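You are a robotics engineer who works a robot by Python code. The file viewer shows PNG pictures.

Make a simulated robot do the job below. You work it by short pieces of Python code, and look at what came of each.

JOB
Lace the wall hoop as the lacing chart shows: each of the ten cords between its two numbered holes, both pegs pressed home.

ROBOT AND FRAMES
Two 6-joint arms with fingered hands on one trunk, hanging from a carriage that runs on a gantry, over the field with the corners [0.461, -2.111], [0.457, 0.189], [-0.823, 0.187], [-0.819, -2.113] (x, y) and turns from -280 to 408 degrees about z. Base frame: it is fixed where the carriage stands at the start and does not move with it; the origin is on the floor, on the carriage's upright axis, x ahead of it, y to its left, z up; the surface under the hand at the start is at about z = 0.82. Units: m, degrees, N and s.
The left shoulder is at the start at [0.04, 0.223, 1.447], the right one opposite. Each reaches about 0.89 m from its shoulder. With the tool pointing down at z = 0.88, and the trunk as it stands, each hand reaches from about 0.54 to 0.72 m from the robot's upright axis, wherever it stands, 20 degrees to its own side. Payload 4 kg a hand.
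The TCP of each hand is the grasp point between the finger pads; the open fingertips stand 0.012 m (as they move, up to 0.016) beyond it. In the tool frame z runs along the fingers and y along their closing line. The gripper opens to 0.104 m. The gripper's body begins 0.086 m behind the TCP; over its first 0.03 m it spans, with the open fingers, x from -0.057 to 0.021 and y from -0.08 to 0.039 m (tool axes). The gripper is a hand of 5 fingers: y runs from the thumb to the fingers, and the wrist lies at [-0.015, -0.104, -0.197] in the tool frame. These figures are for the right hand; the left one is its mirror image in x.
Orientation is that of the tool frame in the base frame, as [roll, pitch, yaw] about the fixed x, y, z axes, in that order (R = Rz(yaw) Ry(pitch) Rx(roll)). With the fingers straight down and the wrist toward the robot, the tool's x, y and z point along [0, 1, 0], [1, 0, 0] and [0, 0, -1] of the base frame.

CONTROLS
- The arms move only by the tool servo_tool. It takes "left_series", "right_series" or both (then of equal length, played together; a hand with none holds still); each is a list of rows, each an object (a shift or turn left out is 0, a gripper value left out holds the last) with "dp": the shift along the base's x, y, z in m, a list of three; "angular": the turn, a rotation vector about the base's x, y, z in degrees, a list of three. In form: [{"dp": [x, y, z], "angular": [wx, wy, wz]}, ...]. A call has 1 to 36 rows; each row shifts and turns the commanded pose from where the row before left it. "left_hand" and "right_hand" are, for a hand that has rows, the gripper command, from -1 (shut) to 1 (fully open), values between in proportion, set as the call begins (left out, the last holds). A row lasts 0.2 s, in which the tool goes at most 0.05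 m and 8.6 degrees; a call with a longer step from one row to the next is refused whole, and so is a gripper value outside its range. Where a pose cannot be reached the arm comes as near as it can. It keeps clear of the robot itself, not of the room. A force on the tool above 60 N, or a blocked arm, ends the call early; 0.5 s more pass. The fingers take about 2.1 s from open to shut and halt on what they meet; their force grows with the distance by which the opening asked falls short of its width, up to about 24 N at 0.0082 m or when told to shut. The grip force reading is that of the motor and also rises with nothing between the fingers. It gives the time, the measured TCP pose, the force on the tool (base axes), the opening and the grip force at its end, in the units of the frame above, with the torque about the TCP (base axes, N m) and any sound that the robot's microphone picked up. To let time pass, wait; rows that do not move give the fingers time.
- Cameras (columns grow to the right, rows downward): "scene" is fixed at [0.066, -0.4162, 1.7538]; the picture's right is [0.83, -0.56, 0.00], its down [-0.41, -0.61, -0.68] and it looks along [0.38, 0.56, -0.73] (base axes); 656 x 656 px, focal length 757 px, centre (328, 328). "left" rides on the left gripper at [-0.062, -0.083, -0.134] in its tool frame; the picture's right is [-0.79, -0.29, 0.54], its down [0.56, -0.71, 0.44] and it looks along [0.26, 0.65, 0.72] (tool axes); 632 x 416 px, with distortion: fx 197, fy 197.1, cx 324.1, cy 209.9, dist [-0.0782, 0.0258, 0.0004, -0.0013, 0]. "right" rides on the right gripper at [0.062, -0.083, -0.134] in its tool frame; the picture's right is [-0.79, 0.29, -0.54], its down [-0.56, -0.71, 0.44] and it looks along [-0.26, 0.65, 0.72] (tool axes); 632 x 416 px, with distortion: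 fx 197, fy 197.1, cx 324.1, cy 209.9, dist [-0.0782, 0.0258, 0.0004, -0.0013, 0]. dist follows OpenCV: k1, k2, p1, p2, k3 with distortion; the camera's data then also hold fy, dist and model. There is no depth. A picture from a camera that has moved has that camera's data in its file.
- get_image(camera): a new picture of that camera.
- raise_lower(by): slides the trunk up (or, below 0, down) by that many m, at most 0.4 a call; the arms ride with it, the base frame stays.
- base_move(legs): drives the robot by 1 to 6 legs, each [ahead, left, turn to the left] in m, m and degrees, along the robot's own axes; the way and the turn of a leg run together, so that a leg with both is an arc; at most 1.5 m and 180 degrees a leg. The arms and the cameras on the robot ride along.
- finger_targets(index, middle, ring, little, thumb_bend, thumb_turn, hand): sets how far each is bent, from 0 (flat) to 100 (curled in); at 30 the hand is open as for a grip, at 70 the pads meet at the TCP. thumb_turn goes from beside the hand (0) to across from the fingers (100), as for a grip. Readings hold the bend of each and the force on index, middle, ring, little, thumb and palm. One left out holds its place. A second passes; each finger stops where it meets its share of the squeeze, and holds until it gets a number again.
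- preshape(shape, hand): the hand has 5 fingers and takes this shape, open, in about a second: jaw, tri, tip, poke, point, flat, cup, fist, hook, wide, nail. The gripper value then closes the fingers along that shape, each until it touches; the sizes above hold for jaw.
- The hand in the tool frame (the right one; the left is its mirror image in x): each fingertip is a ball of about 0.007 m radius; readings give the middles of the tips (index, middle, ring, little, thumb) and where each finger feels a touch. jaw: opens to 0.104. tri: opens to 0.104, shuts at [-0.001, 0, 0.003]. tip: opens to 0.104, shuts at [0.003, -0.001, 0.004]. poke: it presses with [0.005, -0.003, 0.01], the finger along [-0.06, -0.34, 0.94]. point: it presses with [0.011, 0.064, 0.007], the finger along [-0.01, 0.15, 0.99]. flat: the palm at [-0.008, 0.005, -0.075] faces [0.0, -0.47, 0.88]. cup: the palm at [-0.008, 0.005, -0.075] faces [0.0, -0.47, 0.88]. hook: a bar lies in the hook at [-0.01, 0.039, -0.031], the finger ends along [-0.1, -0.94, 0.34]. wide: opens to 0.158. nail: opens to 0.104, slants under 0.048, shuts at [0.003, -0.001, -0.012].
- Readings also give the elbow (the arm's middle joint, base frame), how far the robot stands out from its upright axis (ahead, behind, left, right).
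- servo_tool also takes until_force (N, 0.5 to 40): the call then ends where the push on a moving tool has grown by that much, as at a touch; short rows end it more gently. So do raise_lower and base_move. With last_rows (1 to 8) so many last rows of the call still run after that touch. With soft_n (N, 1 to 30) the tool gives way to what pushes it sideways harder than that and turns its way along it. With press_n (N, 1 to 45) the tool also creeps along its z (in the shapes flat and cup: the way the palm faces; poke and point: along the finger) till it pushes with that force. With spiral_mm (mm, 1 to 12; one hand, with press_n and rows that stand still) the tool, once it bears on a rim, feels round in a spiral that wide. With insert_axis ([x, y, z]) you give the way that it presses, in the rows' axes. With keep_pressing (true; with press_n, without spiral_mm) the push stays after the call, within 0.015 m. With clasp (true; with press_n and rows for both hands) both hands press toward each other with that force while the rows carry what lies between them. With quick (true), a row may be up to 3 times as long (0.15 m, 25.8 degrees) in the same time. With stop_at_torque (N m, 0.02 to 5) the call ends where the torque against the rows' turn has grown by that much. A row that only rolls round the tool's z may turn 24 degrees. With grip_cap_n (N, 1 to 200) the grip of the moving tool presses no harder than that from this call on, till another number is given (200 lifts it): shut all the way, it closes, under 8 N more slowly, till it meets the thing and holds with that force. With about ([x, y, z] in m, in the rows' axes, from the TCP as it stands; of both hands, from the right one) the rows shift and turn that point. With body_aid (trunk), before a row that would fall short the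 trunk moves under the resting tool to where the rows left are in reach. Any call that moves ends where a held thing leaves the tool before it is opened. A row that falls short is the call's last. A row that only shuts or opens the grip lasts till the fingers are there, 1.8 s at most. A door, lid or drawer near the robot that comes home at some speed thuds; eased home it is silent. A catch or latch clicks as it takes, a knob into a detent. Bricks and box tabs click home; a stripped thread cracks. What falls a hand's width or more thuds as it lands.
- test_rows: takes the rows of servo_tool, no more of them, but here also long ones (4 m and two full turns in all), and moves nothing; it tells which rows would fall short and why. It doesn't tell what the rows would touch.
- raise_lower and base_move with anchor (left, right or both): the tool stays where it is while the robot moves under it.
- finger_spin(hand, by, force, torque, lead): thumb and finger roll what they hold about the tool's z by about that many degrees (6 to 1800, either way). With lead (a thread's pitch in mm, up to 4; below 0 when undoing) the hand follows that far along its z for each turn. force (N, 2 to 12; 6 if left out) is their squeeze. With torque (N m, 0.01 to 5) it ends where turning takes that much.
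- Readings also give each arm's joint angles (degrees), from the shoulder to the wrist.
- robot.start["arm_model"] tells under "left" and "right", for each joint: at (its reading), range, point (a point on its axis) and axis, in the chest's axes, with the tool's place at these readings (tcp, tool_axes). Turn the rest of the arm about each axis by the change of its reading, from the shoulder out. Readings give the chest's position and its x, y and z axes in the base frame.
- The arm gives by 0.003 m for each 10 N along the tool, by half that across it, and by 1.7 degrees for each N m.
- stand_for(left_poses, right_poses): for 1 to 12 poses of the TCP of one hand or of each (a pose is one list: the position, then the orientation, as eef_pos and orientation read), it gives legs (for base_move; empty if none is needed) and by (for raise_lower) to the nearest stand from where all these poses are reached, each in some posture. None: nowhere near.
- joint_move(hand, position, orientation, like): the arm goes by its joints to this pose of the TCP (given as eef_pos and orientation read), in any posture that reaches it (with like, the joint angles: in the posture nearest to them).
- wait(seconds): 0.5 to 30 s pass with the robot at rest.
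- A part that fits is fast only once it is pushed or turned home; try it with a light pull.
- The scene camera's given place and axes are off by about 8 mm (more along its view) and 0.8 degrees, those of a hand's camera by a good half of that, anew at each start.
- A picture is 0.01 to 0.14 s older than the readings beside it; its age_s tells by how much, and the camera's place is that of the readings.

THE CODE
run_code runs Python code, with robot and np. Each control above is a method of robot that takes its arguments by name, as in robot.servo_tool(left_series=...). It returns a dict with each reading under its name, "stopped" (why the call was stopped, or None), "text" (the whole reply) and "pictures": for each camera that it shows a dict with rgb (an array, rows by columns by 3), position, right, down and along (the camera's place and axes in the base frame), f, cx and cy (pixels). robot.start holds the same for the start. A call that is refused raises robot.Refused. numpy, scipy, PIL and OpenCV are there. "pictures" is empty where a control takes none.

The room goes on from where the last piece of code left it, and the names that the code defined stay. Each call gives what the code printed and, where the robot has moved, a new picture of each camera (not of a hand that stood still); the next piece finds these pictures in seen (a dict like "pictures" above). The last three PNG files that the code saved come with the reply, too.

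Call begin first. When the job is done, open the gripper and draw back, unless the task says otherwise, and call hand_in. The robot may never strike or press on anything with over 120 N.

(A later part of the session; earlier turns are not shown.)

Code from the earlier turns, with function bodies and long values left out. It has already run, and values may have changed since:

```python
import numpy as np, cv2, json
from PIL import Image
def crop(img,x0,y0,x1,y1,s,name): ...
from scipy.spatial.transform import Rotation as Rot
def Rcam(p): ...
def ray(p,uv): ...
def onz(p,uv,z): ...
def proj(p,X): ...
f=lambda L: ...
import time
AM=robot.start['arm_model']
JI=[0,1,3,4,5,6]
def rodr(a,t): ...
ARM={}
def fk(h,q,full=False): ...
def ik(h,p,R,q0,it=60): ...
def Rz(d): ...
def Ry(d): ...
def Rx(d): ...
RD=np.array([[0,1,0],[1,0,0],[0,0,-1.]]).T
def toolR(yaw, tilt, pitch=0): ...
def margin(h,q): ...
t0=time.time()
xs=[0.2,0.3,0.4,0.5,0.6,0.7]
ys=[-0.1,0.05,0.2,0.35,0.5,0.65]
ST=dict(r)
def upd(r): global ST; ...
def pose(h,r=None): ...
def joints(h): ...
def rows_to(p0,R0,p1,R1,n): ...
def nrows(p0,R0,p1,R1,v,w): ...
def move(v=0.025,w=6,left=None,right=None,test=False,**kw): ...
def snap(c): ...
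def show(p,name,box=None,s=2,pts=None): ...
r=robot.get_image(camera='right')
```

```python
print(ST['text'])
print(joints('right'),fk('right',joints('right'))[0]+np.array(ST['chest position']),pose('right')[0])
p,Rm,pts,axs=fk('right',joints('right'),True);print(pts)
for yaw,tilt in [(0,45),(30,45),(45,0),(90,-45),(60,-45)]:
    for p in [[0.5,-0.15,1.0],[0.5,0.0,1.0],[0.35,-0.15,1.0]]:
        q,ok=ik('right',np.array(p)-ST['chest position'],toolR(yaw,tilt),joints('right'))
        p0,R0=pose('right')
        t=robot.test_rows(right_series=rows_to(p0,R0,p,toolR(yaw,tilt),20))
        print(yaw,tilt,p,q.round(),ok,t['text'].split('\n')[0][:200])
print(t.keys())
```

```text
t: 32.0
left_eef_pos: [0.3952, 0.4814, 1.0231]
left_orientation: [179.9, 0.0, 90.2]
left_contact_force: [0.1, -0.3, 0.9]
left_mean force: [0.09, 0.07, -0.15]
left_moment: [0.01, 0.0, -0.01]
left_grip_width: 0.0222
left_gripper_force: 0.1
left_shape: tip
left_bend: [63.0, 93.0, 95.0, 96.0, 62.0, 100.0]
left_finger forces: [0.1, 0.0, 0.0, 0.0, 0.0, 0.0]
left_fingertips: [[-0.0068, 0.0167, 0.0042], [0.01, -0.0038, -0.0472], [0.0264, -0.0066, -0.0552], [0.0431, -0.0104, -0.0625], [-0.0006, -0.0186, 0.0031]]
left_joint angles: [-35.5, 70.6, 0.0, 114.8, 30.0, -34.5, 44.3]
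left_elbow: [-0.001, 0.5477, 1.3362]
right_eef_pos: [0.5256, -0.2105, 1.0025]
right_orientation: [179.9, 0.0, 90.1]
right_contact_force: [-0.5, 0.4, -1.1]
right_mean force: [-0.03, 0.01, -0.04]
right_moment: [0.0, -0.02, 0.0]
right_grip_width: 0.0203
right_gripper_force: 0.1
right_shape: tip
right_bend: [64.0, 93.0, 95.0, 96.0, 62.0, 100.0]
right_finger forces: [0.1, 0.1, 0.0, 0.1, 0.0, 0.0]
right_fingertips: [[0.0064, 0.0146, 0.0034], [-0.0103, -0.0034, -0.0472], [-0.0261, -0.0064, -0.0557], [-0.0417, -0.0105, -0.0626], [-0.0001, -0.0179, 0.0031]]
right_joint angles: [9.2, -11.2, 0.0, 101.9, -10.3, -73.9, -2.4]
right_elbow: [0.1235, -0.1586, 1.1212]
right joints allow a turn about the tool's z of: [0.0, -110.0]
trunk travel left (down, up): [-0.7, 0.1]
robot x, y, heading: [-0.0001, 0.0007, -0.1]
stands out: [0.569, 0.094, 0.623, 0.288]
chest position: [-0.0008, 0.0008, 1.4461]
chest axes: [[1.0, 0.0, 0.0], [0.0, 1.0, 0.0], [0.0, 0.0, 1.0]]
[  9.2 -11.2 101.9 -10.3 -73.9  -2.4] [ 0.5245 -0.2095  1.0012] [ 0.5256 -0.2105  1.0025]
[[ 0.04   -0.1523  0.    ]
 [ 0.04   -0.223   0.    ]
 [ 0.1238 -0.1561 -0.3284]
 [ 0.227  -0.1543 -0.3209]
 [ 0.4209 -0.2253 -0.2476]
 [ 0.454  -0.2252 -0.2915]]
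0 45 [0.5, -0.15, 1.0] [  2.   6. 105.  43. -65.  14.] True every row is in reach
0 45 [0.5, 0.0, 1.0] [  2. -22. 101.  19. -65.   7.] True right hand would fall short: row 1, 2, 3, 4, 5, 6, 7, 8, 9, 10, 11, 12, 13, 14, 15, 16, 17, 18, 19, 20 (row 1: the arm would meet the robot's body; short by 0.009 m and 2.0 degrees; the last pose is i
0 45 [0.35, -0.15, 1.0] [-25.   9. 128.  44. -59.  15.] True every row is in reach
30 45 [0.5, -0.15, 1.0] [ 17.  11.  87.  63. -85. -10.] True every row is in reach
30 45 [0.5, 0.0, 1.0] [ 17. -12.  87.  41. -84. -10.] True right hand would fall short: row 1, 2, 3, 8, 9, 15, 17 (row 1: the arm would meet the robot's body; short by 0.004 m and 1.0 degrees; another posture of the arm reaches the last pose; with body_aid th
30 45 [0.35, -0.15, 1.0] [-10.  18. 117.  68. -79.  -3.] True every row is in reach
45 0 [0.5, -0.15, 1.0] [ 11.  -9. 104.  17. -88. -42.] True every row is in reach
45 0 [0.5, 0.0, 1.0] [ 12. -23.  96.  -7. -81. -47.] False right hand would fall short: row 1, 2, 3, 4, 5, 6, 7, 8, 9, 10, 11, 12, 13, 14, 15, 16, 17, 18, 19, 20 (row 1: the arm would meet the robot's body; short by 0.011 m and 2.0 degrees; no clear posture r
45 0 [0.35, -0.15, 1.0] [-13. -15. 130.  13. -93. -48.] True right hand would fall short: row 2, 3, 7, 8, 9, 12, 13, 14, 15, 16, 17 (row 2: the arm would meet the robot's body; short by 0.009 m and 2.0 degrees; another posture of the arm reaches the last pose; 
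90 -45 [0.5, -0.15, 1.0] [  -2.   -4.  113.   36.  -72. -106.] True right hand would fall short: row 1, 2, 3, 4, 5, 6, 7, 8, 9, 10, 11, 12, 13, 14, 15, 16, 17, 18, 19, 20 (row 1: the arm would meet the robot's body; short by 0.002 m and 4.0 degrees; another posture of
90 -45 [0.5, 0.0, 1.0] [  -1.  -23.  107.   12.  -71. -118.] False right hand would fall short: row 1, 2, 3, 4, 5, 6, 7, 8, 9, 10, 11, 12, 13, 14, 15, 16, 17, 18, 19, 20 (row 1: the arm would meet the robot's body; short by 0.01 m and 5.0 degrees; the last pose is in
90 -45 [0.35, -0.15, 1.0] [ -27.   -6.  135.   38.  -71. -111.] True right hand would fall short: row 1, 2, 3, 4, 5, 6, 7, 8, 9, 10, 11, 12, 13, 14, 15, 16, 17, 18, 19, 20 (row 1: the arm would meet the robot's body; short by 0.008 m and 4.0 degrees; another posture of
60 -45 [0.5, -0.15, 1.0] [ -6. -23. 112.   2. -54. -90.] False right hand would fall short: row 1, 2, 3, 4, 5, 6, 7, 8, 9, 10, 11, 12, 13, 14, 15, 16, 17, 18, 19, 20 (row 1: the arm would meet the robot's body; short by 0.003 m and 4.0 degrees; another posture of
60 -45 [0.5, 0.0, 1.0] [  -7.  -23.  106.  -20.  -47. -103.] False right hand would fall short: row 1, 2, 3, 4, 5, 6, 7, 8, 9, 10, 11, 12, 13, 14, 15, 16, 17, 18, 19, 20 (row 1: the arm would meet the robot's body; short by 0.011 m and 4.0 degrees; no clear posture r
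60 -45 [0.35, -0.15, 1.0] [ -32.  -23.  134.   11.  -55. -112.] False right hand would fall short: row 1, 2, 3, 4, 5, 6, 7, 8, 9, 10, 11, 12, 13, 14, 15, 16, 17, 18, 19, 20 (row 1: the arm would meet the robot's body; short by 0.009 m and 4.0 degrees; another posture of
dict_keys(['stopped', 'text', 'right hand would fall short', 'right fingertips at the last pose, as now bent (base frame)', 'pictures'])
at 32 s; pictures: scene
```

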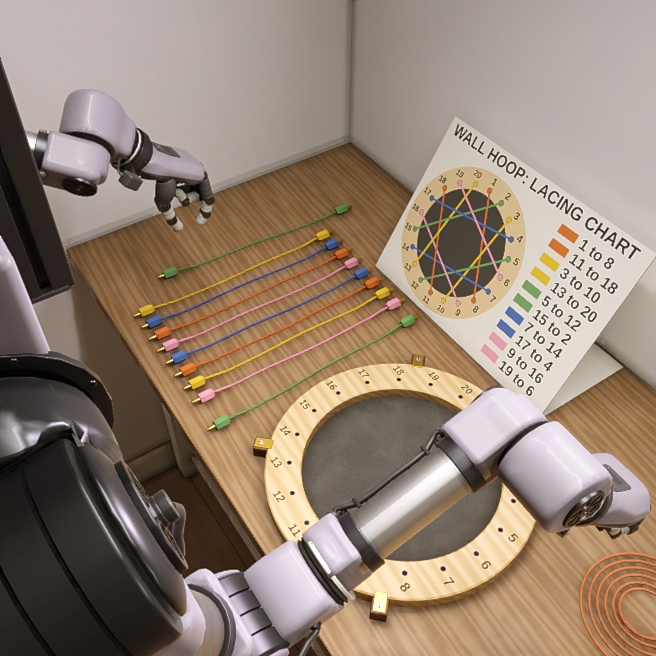

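```python
for h in ARM: ARM[h]['rng'][1,0]=-8
def chest():
    x,y,hd=ST['robot x, y, heading']
    return np.array(ST['chest position'],float),np.array(ST['chest axes'],float).T
def ikw(h,p,R,q0=None):
    c,Rc=chest()
    return ik(h,Rc.T@(np.array(p)-c),Rc.T@R,joints(h) if q0 is None else q0)
def linksw(h,q):
    c,Rc=chest(); p,R,pts,axs=fk(h,q,True); return np.vstack([pts,p])@Rc.T+c
q,ok=ikw('left',[0.48,0.16,1.0],toolR(0,-45)); print(q,ok); print(linksw('left',q))
print(move(left=([0.48,0.16,1.0],toolR(0,-45)),test=True)['text'])
r=move(right=([0.48,-0.2,1.0],toolR(0,45)))
r=move(left=([0.48,0.16,1.0],toolR(0,-45)))
CAL=[]
for c in ['left','right']: CAL.append(snap(c))
show(CAL[0],'a.png');show(CAL[1],'b.png')
```

```text
[ -1.8832   7.6928 108.8175  44.691  -64.0708  15.1129] True
[[0.0392 0.1532 1.4461]
 [0.0392 0.2238 1.4461]
 [0.0582 0.2699 1.1043]
 [0.1616 0.2694 1.1041]
 [0.3756 0.3101 1.1289]
 [0.4087 0.279  1.0978]
 [0.48   0.16   1.    ]]
every row is in reach
left fingertips at the last pose, as now bent (base frame): [[0.498, 0.151, 1.002], [0.477, 0.199, 1.026], [0.474, 0.216, 1.021], [0.471, 0.233, 1.014], [0.463, 0.157, 0.998]]
at 37 s; pictures: scene, right, left, a.png, b.png
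```

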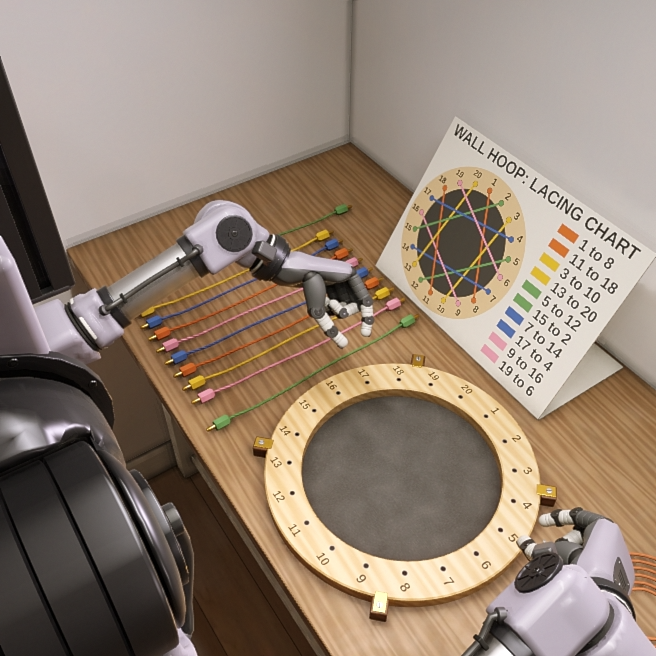

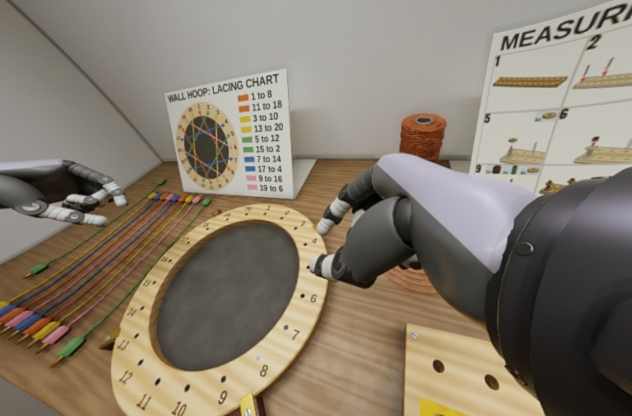

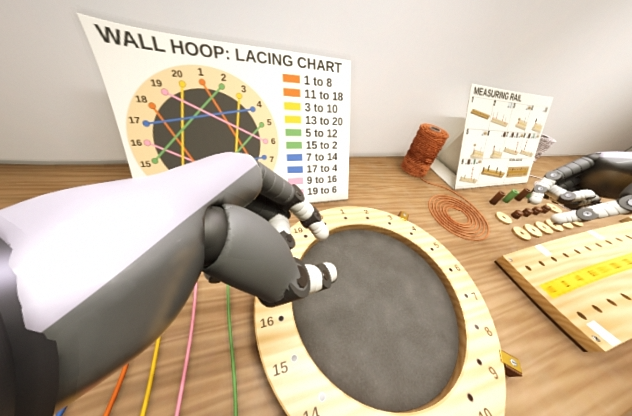

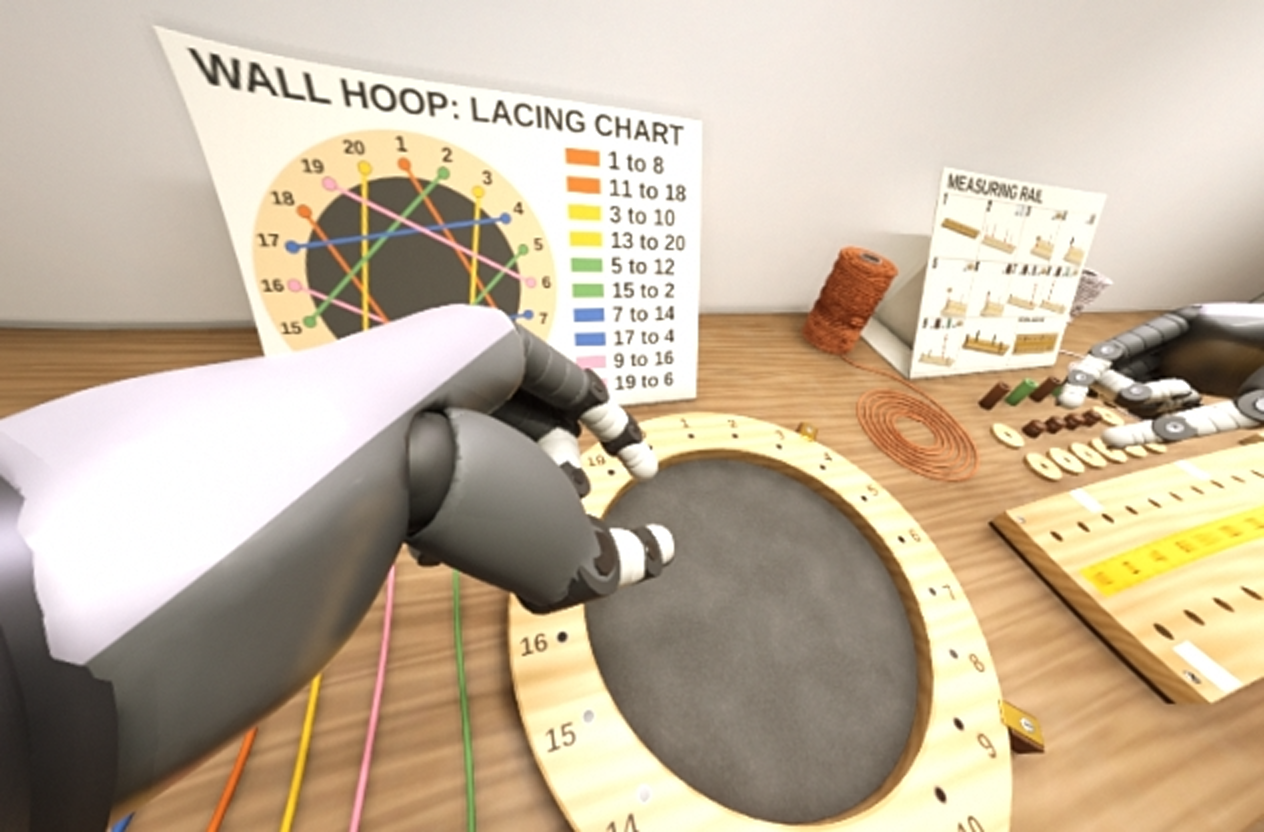

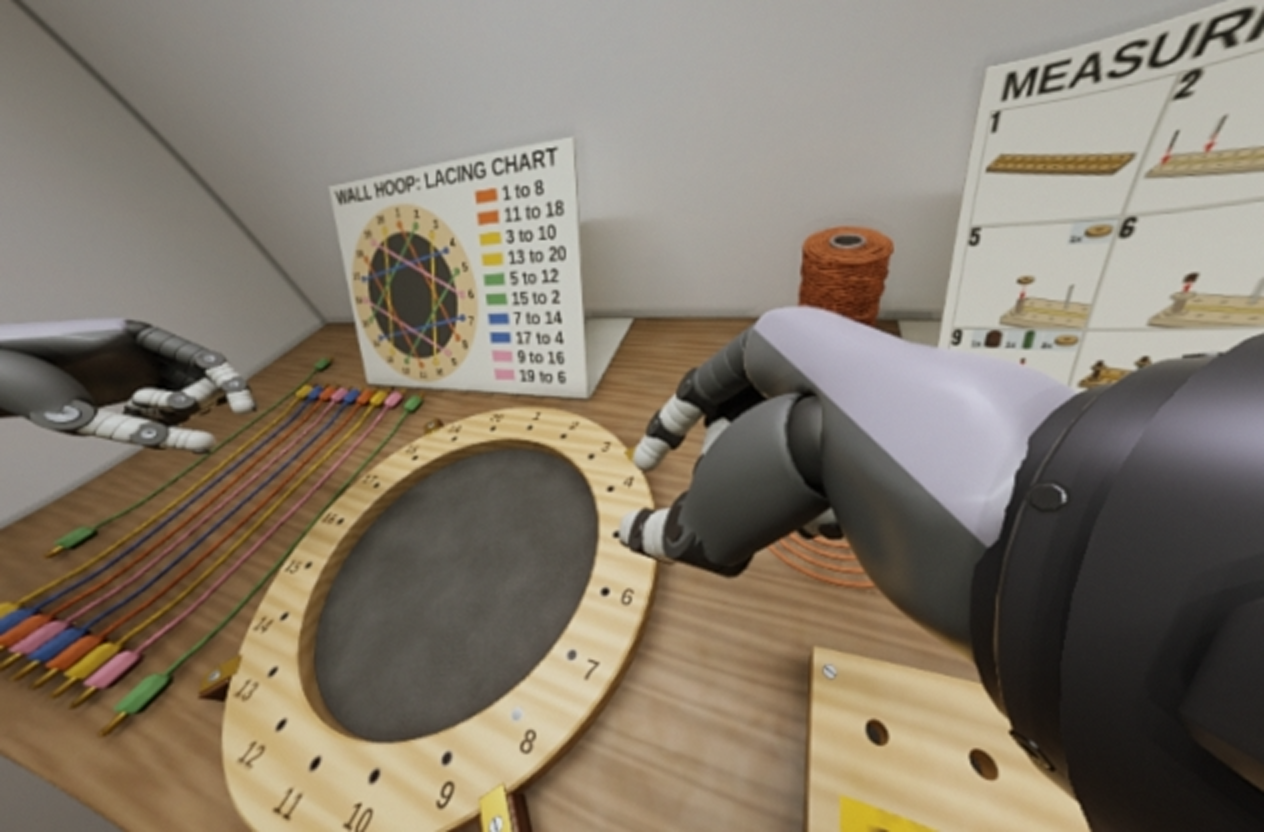

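```python
def tri(obs):
    A=np.zeros((3,3));b=np.zeros(3)
    for p,uv in obs:
        d=ray(p,uv)[0]; M=np.eye(3)-np.outer(d,d); A+=M;b+=M@p['position']
    X=np.linalg.solve(A,b)
    return X,[float(np.linalg.norm(proj(p,X)[0]-uv).round(1)) for p,uv in obs]
Lc,Rc_=CAL[0],CAL[1]; Sc=snap('scene')
print('chart TL',tri([(Sc,(455.5,116.5)),(Lc,(77,13.5)),(Rc_,(165,93))]))
print('chart TR',tri([(Lc,(351,60)),(Rc_,(286,69))]))
print('chart BR',tri([(Sc,(539,419)),(Lc,(348,199)),(Rc_,(293.5,198))]))
print('spool top',tri([(Lc,(436,129)),(Rc_,(424,120))]))
print('chart2 TL',tri([(Lc,(472,84)),(Rc_,(493,33))]))
print('board corner',tri([(Lc,(502,255)),(Rc_,(407,324))]))
print('room corner',tri([(Sc,(350,143)),(Rc_,(164,162))]))
show(Sc,'a.png',(190,190,400,360),5)
show(Rc_,'b.png',(0,140,150,240),7)
show(Lc,'c.png',(500,130,632,240),7)
```

```text
chart TL (array([0.8674, 0.4048, 1.0765]), [12.0, 30.9, 1.8])
chart TR (array([ 0.8733, -0.0073,  1.087 ]), [3.8, 3.7])
chart BR (array([ 0.7225, -0.0196,  0.817 ]), [10.5, 2.3, 4.4])
spool top (array([ 0.8261, -0.3008,  0.9729]), [1.8, 2.7])
chart2 TL (array([ 0.8632, -0.3849,  1.092 ]), [3.0, 6.2])
board corner (array([ 0.4799, -0.2841,  0.8533]), [1.1, 1.9])
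room corner (array([0.8902, 0.7117, 0.8292]), [1.0, 0.5])
at 37 s; pictures: a.png, b.png, c.png
```

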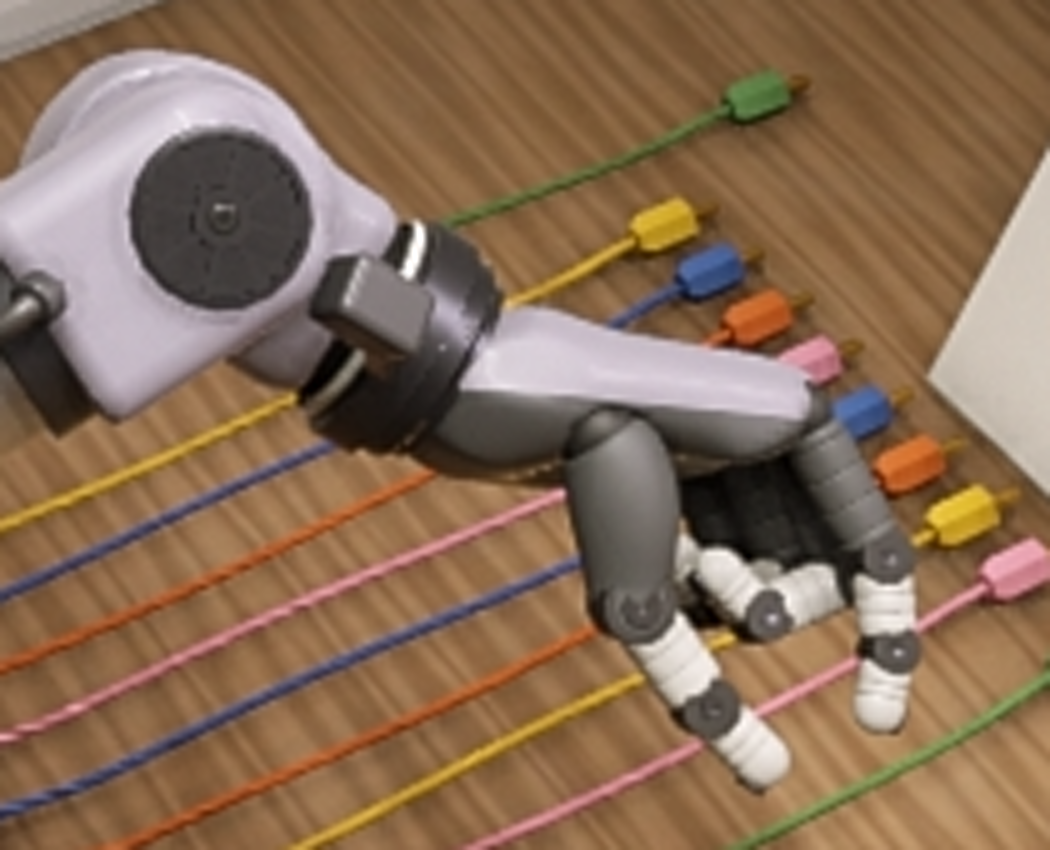

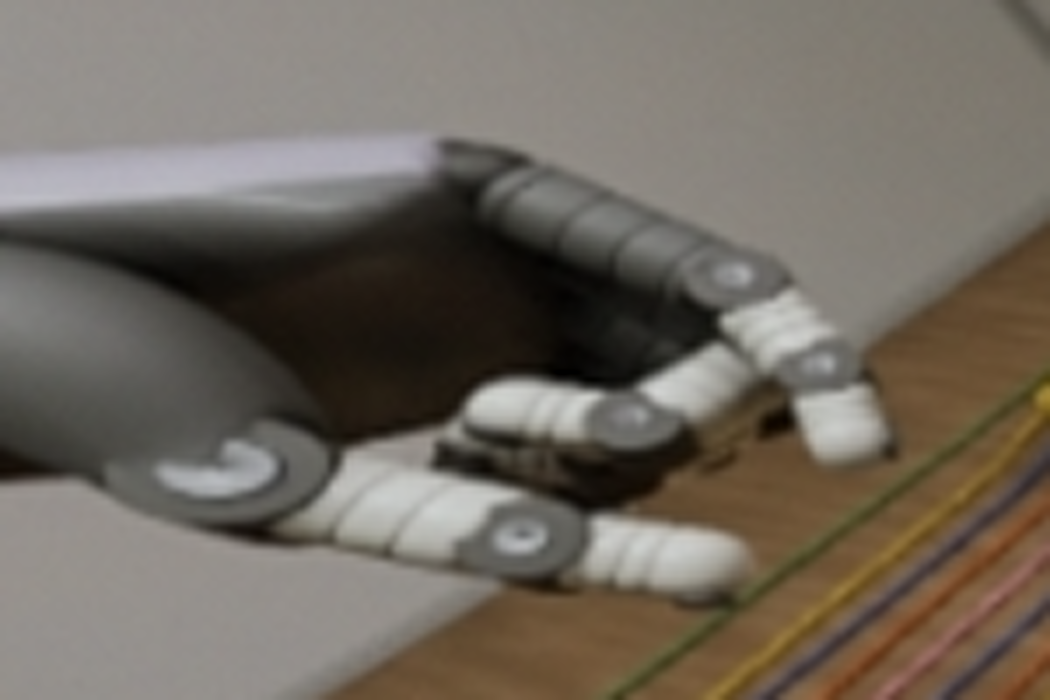

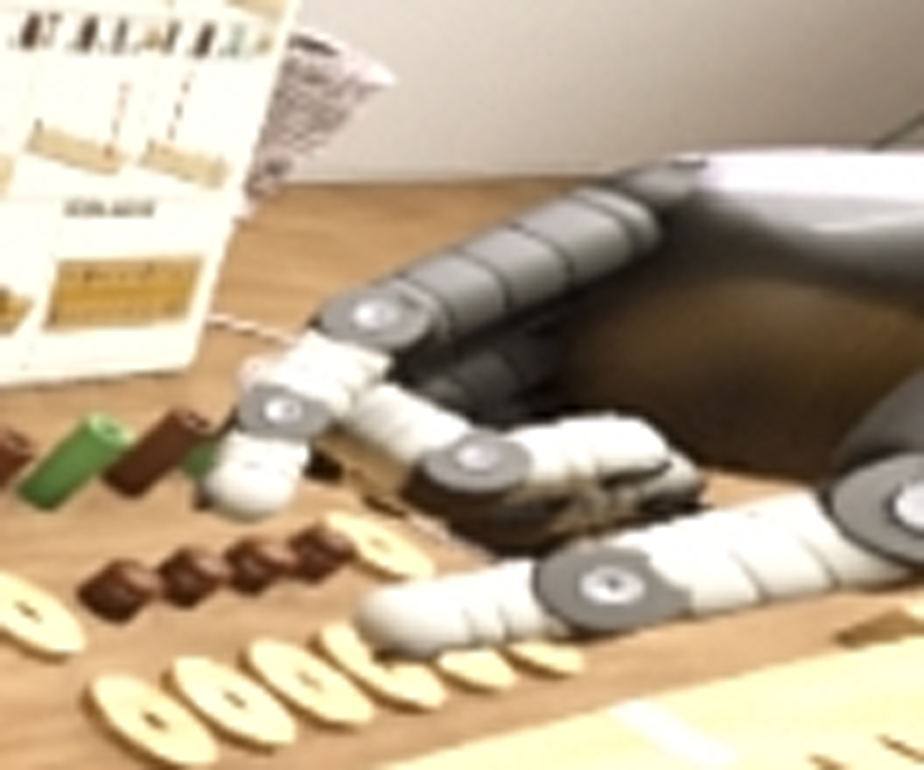

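```python
def boxd(P,lo,hi):
    d=np.maximum(np.maximum(np.array(lo)-P,P-np.array(hi)),0); return np.linalg.norm(d,axis=1)
def envd(P):
    d={}
    d['table']=boxd(P,[0.245,-2.3,0],[0.95,0.75,0.82])
    rr=np.linalg.norm(P[:,:2]-[0.48,0.01],axis=1)
    d['hoop']=np.hypot(np.maximum(rr-0.21,0),np.maximum(P[:,2]-0.842,0))
    d['wallx']=0.895-P[:,0]; d['wally']=0.715-P[:,1]
    n=np.array([-0.26,0,0.11]);n=n/np.linalg.norm(n)
    d['chart']=np.maximum(boxd(P,[0.70,-0.04,0.8],[0.9,0.39,1.10]),(P-[0.70,0,0.82])@n)
    d['spool']=boxd(P,[0.74,-0.35,0.8],[0.88,-0.24,0.98])
    d['chart2']=boxd(P,[0.69,-0.85,0.8],[0.9,-0.37,1.10])
    d['board']=boxd(P,[0.26,-1.0,0.8],[0.72,-0.27,0.86])
    return d
def seg(a,b,n): return a+(b-a)*np.linspace(0,1,n)[:,None]
def armspheres(h,q,c,Rc):
    p,R,pts,axs=fk(h,q,True); s=-1 if h=='right' else 1
    P=[seg(pts[1],pts[2],5),seg(pts[2],pts[4],5),seg(pts[4]-axs[4]*0.03,pts[4]+axs[4]*0.04,2),pts[5][None]]
    rad=[0.07]*5+[0.055]*5+[0.05]*2+[0.045]
    T=np.array([[0.015,-0.075,-0.16],[0.015,-0.04,-0.12],[0.018,0.005,-0.085],[-0.062,-0.083,-0.134],[0.0,-0.035,-0.04]])*[s,1,1]
    P.append(T@R.T+p); rad+=[0.04,0.04,0.035,0.022,0.012]
    return np.vstack(P)@Rc.T+c,np.array(rad)
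def clear(h,q,c,Rc):
    P,rad=armspheres(h,q,c,Rc); d=envd(P); k=min(d,key=lambda k:(d[k]-rad).min())
    return float((d[k]-rad).min()),k,int((d[k]-rad).argmin())
def check(h,p1,R1,n=10,verbose=True):
    p0,R0=pose(h); q=joints(h); c,Rc=chest(); w=Rot.from_matrix(R1@R0.T).as_rotvec(); worst=(9,'',0); mm=999; allok=True
    for t in np.linspace(0,1,n+1)[1:]:
        q,ok=ikw(h,p0+(np.array(p1)-p0)*t,Rot.from_rotvec(w*t).as_matrix()@R0,q); allok&=ok
        worst=min(worst,clear(h,q,c,Rc)); mm=min(mm,margin(h,q))
    if verbose: print(h,'ok' if allok else 'IKFAIL','q',q.round(),'margin %.0f'%mm,'clear %.3f %s %d'%worst)
    return allok and worst[0]>0.0
def go(left=None,right=None,**kw):
    for h,t in(('left',left),('right',right)):
        if t is not None:
            p0,R0=pose(h)
            if not check(h,p0 if t[0] is None else t[0],R0 if t[1] is None else t[1],verbose=False):
                check(h,p0 if t[0] is None else t[0],R0 if t[1] is None else t[1]); raise RuntimeError('check failed')
    return move(left=left,right=right,**kw)
go(right=([0.48,-0.27,1.05],toolR(0,45)))
for p,R in [([0.46,0.06,0.93],toolR(-25,-50)),([0.55,0.10,0.92],toolR(-40,-30)),([0.45,0.17,0.95],toolR(-40,0)),([0.40,0.20,0.95],toolR(-15,-20)),([0.52,0.18,0.92],toolR(0,-45,10))]:
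    if check('left',p,R):
        move(left=(p,R)); CAL.append(snap('left'))
ims=[show(p,None,s=1) for p in CAL[2:]]
while len(ims)<6: ims.append(ims[0]*0)
Image.fromarray(np.vstack([np.hstack(ims[i:i+2]) for i in(0,2,4)])).save('a.png')
```

```text
left ok q [  9.  -1.  85.  56. -75. -14.] margin 7 clear 0.094 hoop 15
OFF left 0.0044 0.5 []
left ok q [ 29.  -2.  60.  43. -77. -34.] margin 6 clear 0.093 hoop 15
OFF left 0.0057 0.3 []
left ok q [  0.  -7. 108.  17. -80. -40.] margin 1 clear 0.106 hoop 17
left ok q [-11.   6. 116.  31. -71.  -6.] margin 2 clear 0.134 hoop 17
OFF left 0.004 0.4 []
left ok q [ 10.   8.  84.  48. -64.  10.] margin 15 clear 0.095 hoop 15
OFF left 0.0051 0.3 []
at 46 s; pictures: scene, right, left, a.png
```

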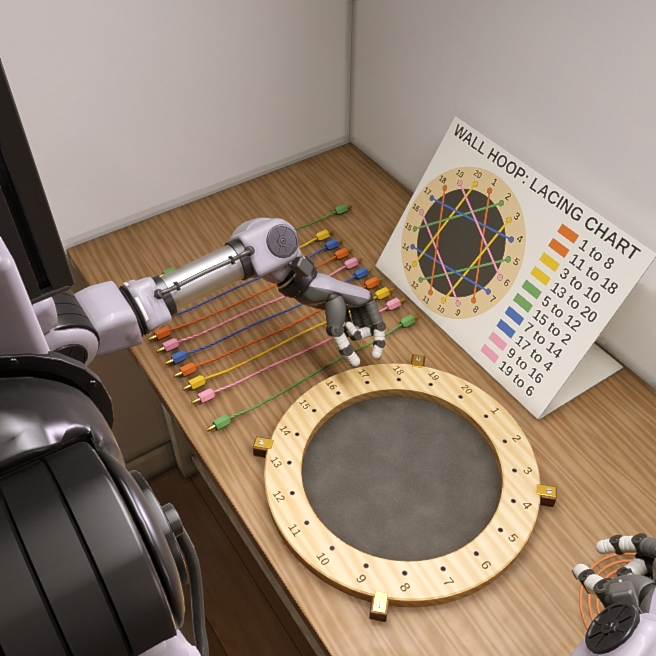

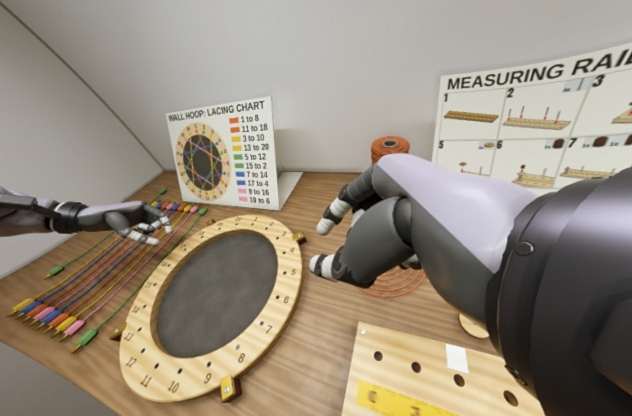

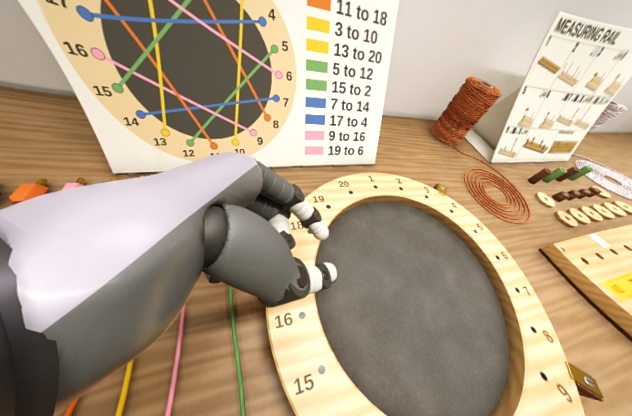

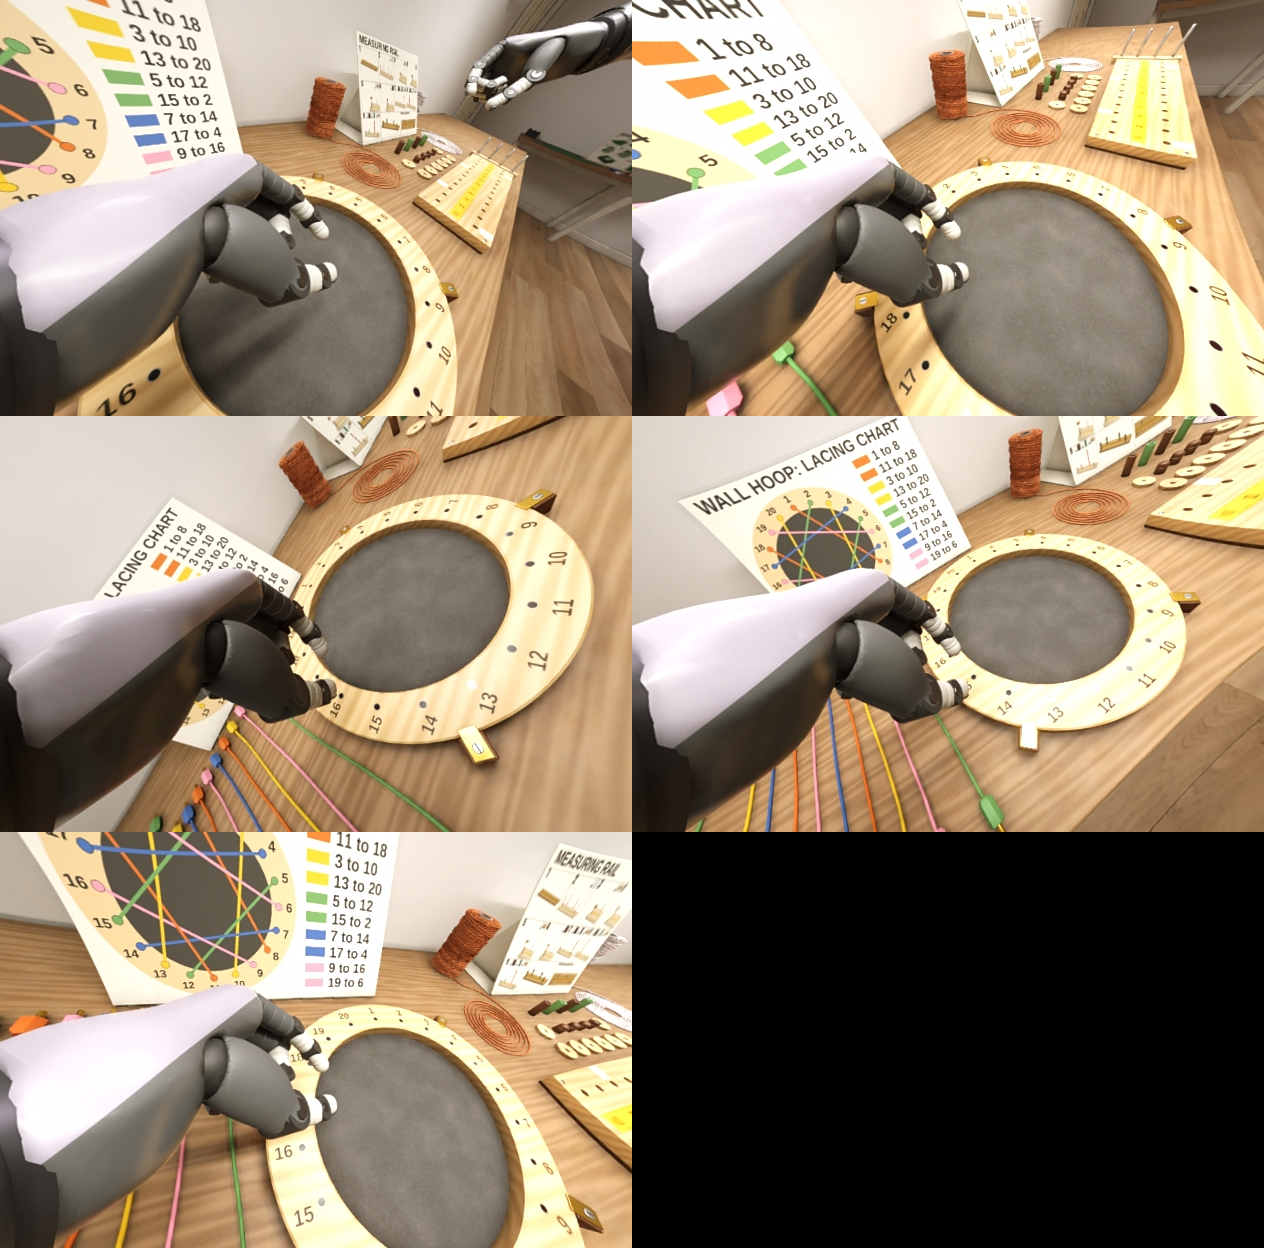

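```python
print(pose('left')[0], ST['left_orientation'],CAL[-1]['position'],CAL[-1]['age_s'])
for i in range(2):
    r=upd(robot.wait(seconds=0.5)); print(pose('left')[0], ST['left_orientation'],snap('left')['position'])
tg=np.array([0.52,0.18,0.92]); R=toolR(0,-45,10)
for i in range(3):
    r=move(left=(tg,R)); print(r['t'],pose('left')[0]-tg,Rot.from_matrix(pose('left')[1]@R.T).as_rotvec(degrees=True))
tg=np.array([0.48,0.18,0.96])
r=move(left=(tg,R)); print(r['t'],pose('left')[0]-tg,Rot.from_matrix(pose('left')[1]@R.T).as_rotvec(degrees=True))
r=upd(robot.wait(seconds=0.5));print(r['t'],pose('left')[0]-tg,Rot.from_matrix(pose('left')[1]@R.T).as_rotvec(degrees=True))
r=upd(robot.servo_tool(left_series=[{}]*2));print(r['t'],pose('left')[0]-tg,Rot.from_matrix(pose('left')[1]@R.T).as_rotvec(degrees=True))
```

```text
[0.5173 0.1775 0.9165] [-166.4, 44.2, 99.6] [0.4588 0.2281 1.0677] 0.111
[0.519  0.1758 0.918 ] [-166.5, 44.3, 99.5] [0.4588 0.2284 1.0673]
[0.5189 0.1758 0.9179] [-166.5, 44.3, 99.5] [0.4587 0.2284 1.0673]
47.8 [ 0.0002  0.0027 -0.0011] [0.2079 0.181  0.0113]
48.2 [0.0005 0.0022 0.0015] [0.3064 0.1983 0.0114]
OFF left 0.0037 0.4 []
48.7 [ 0.0001 -0.0035 -0.0013] [-0.3706  0.0064  0.0804]
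49.8 [-0.0014  0.001   0.0021] [-0.2475 -0.1172  0.1201]
50.3 [-0.0014  0.0013  0.0019] [-0.3461 -0.1343  0.1201]
50.7 [-0.0013  0.0013  0.0019] [-0.3461 -0.1343  0.1201]
at 51 s; pictures: scene, left
```

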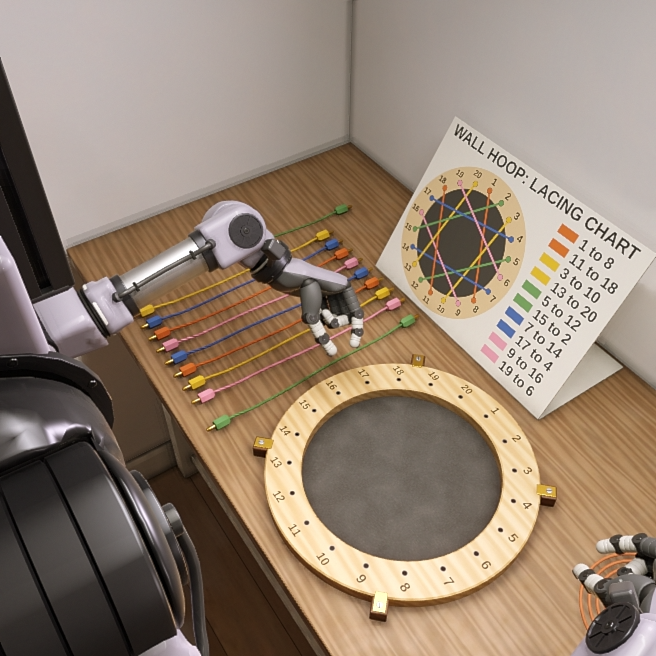

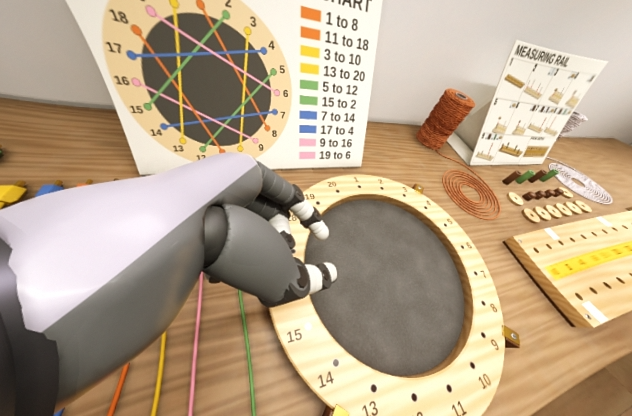

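```python
def profile(n):
    if n<=2: return np.ones(n)/n
    w=np.r_[0.5,np.ones(n-1),0.6,0.25]; return w/w.sum()
def rows_prof(p0,R0,p1,R1,fr):
    d=np.array(p1)-p0; w=Rot.from_matrix(R1@R0.T).as_rotvec(degrees=True)
    return [{'dp':[float(a) for a in d*f],'angular':[float(a) for a in w*f]} for f in fr]
def perr(h,p,R):
    pc,Rm=pose(h); return pc-np.array(p),Rot.from_matrix(Rm@R.T).as_rotvec(degrees=True)
def move(v=0.025,w=6,left=None,right=None,test=False,settle=3,**kw):
    tg={h:t for h,t in(('left',left),('right',right)) if t is not None}
    cur={h:pose(h) for h in tg}
    tg={h:(cur[h][0] if t[0] is None else np.array(t[0],float),cur[h][1] if t[1] is None else t[1]) for h,t in tg.items()}
    n=max(nrows(*cur[h],*tg[h],v,w) for h in tg)
    fr=profile(n)
    R={h+'_series':rows_prof(*cur[h],*tg[h],fr)+[{}]*settle for h in tg}
    if test: return robot.test_rows(**{k:x[:36] for k,x in R.items()})
    for i in range(0,len(fr)+settle,36):
        r=upd(robot.servo_tool(**{k:x[i:i+36] for k,x in R.items()},**kw))
        if r['stopped']: break
    for h in tg:
        e,a=perr(h,*tg[h])
        if (np.linalg.norm(e)>0.003 or np.linalg.norm(a)>1.5) and not r['stopped']: print('OFF',h,e,a.round(1),[l for l in r['text'].split('\n') if 'short' in l or 'reach' in l])
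    return r
def sheet(ps,name,cols=2,s=1):
    ims=[show(p,None,s=s) if isinstance(p,dict) else p for p in ps]
    H_=max(i.shape[0] for i in ims);W_=max(i.shape[1] for i in ims)
    ims=[np.pad(i,((0,H_-i.shape[0]),(0,W_-i.shape[1]),(0,0))) for i in ims]
    while len(ims)%cols: ims.append(ims[0]*0)
    Image.fromarray(np.vstack([np.hstack(ims[i:i+cols]) for i in range(0,len(ims),cols)])).save(name)
CAL=[]
LP=[([0.46,0.08,0.93],toolR(-25,-50)),([0.55,0.12,0.91],toolR(-40,-30)),([0.47,0.20,0.93],toolR(-40,0)),([0.40,0.20,0.95],toolR(-15,-20)),([0.52,0.16,0.89],toolR(0,-45,10)),([0.6,0.13,0.90],toolR(10,-45,20)),([0.48,0.16,1.0],toolR(0,-45))]
for p,R in LP:
    if check('left',p,R,verbose=False):
        move(left=(p,R)); print(*perr('left',p,R)); CAL.append(snap('left'))
go(left=([0.45,0.30,1.05],toolR(0,-45)))
Mx=np.diag([1,-1,1.])
def mirror(p,R): return np.array(p)*[1,-1,1],Mx@R@np.diag([-1,1,1.])
go(right=([0.48,-0.16,1.0],toolR(0,45)))
for p,R in LP:
    p,R=mirror(p,R); p[2]+=0.02
    if check('right',p,R):
        move(right=(p,R)); print(*perr('right',p,R)); CAL.append(snap('right'))
sheet([c for c in CAL if c['cam']=='right'],'a.png')
```

```text
[ 0.0014 -0.0007  0.0005] [ 0.3264 -0.0093  0.0471]
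[-0.0003  0.      0.0012] [-0.1322 -0.0017 -0.2499]
[-0.0006  0.0002 -0.001 ] [0.1409 0.0126 0.2001]
[ 0.0007  0.0019 -0.0017] [-0.1209 -0.0649  0.0343]
OFF left [ 0.0001 -0.0025  0.0026] [ 0.1 -0.2 -0.2] []
[ 0.0001 -0.0025  0.0026] [ 0.0718 -0.2077 -0.2409]
[ 0.0004 -0.0003 -0.0028] [0.0129 0.0616 0.276 ]
[-0.0014 -0.0001 -0.0002] [-0.1004  0.2118 -0.0123]
right ok q [  8.   2.  89.  58. -77. -10.] margin 10 clear 0.114 hoop 15
[0.0011 0.     0.0002] [ 0.1276  0.2005 -0.1466]
right ok q [ 29.   1.  63.  45. -80. -34.] margin 9 clear 0.111 hoop 17
[-0.0014 -0.0011 -0.0003] [ 0.0508 -0.5249  0.1511]
right ok q [  3.  -0. 105.  23. -79. -39.] margin 8 clear 0.113 hoop 17
[0.0007 0.0012 0.0002] [ 0.0124  0.1409 -0.0999]
right ok q [-11.   7. 119.  31. -74.  -4.] margin 8 clear 0.129 board 17
[0.0004 0.001  0.0007] [-0.072  -0.1169  0.2659]
right ok q [ 10.   6.  82.  46. -62.   9.] margin 14 clear 0.068 board 15
[-0.0009 -0.0026 -0.0003] [-0.2933  0.27   -0.242 ]
right ok q [ 25.  -1.  64.  33. -61.  24.] margin 7 clear 0.069 board 15
OFF right [-0.002   0.0027  0.0005] [ 0.2 -0.1  0.2] []
[-0.002   0.0027  0.0005] [ 0.2138 -0.1484  0.1575]
right ok q [ -2.   8. 112.  44. -66.  18.] margin 8 clear 0.095 board 15
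[ 0.0014 -0.0022 -0.0008] [ 0.0007  0.2121 -0.1879]
at 86 s; pictures: scene, right, left, a.png
```

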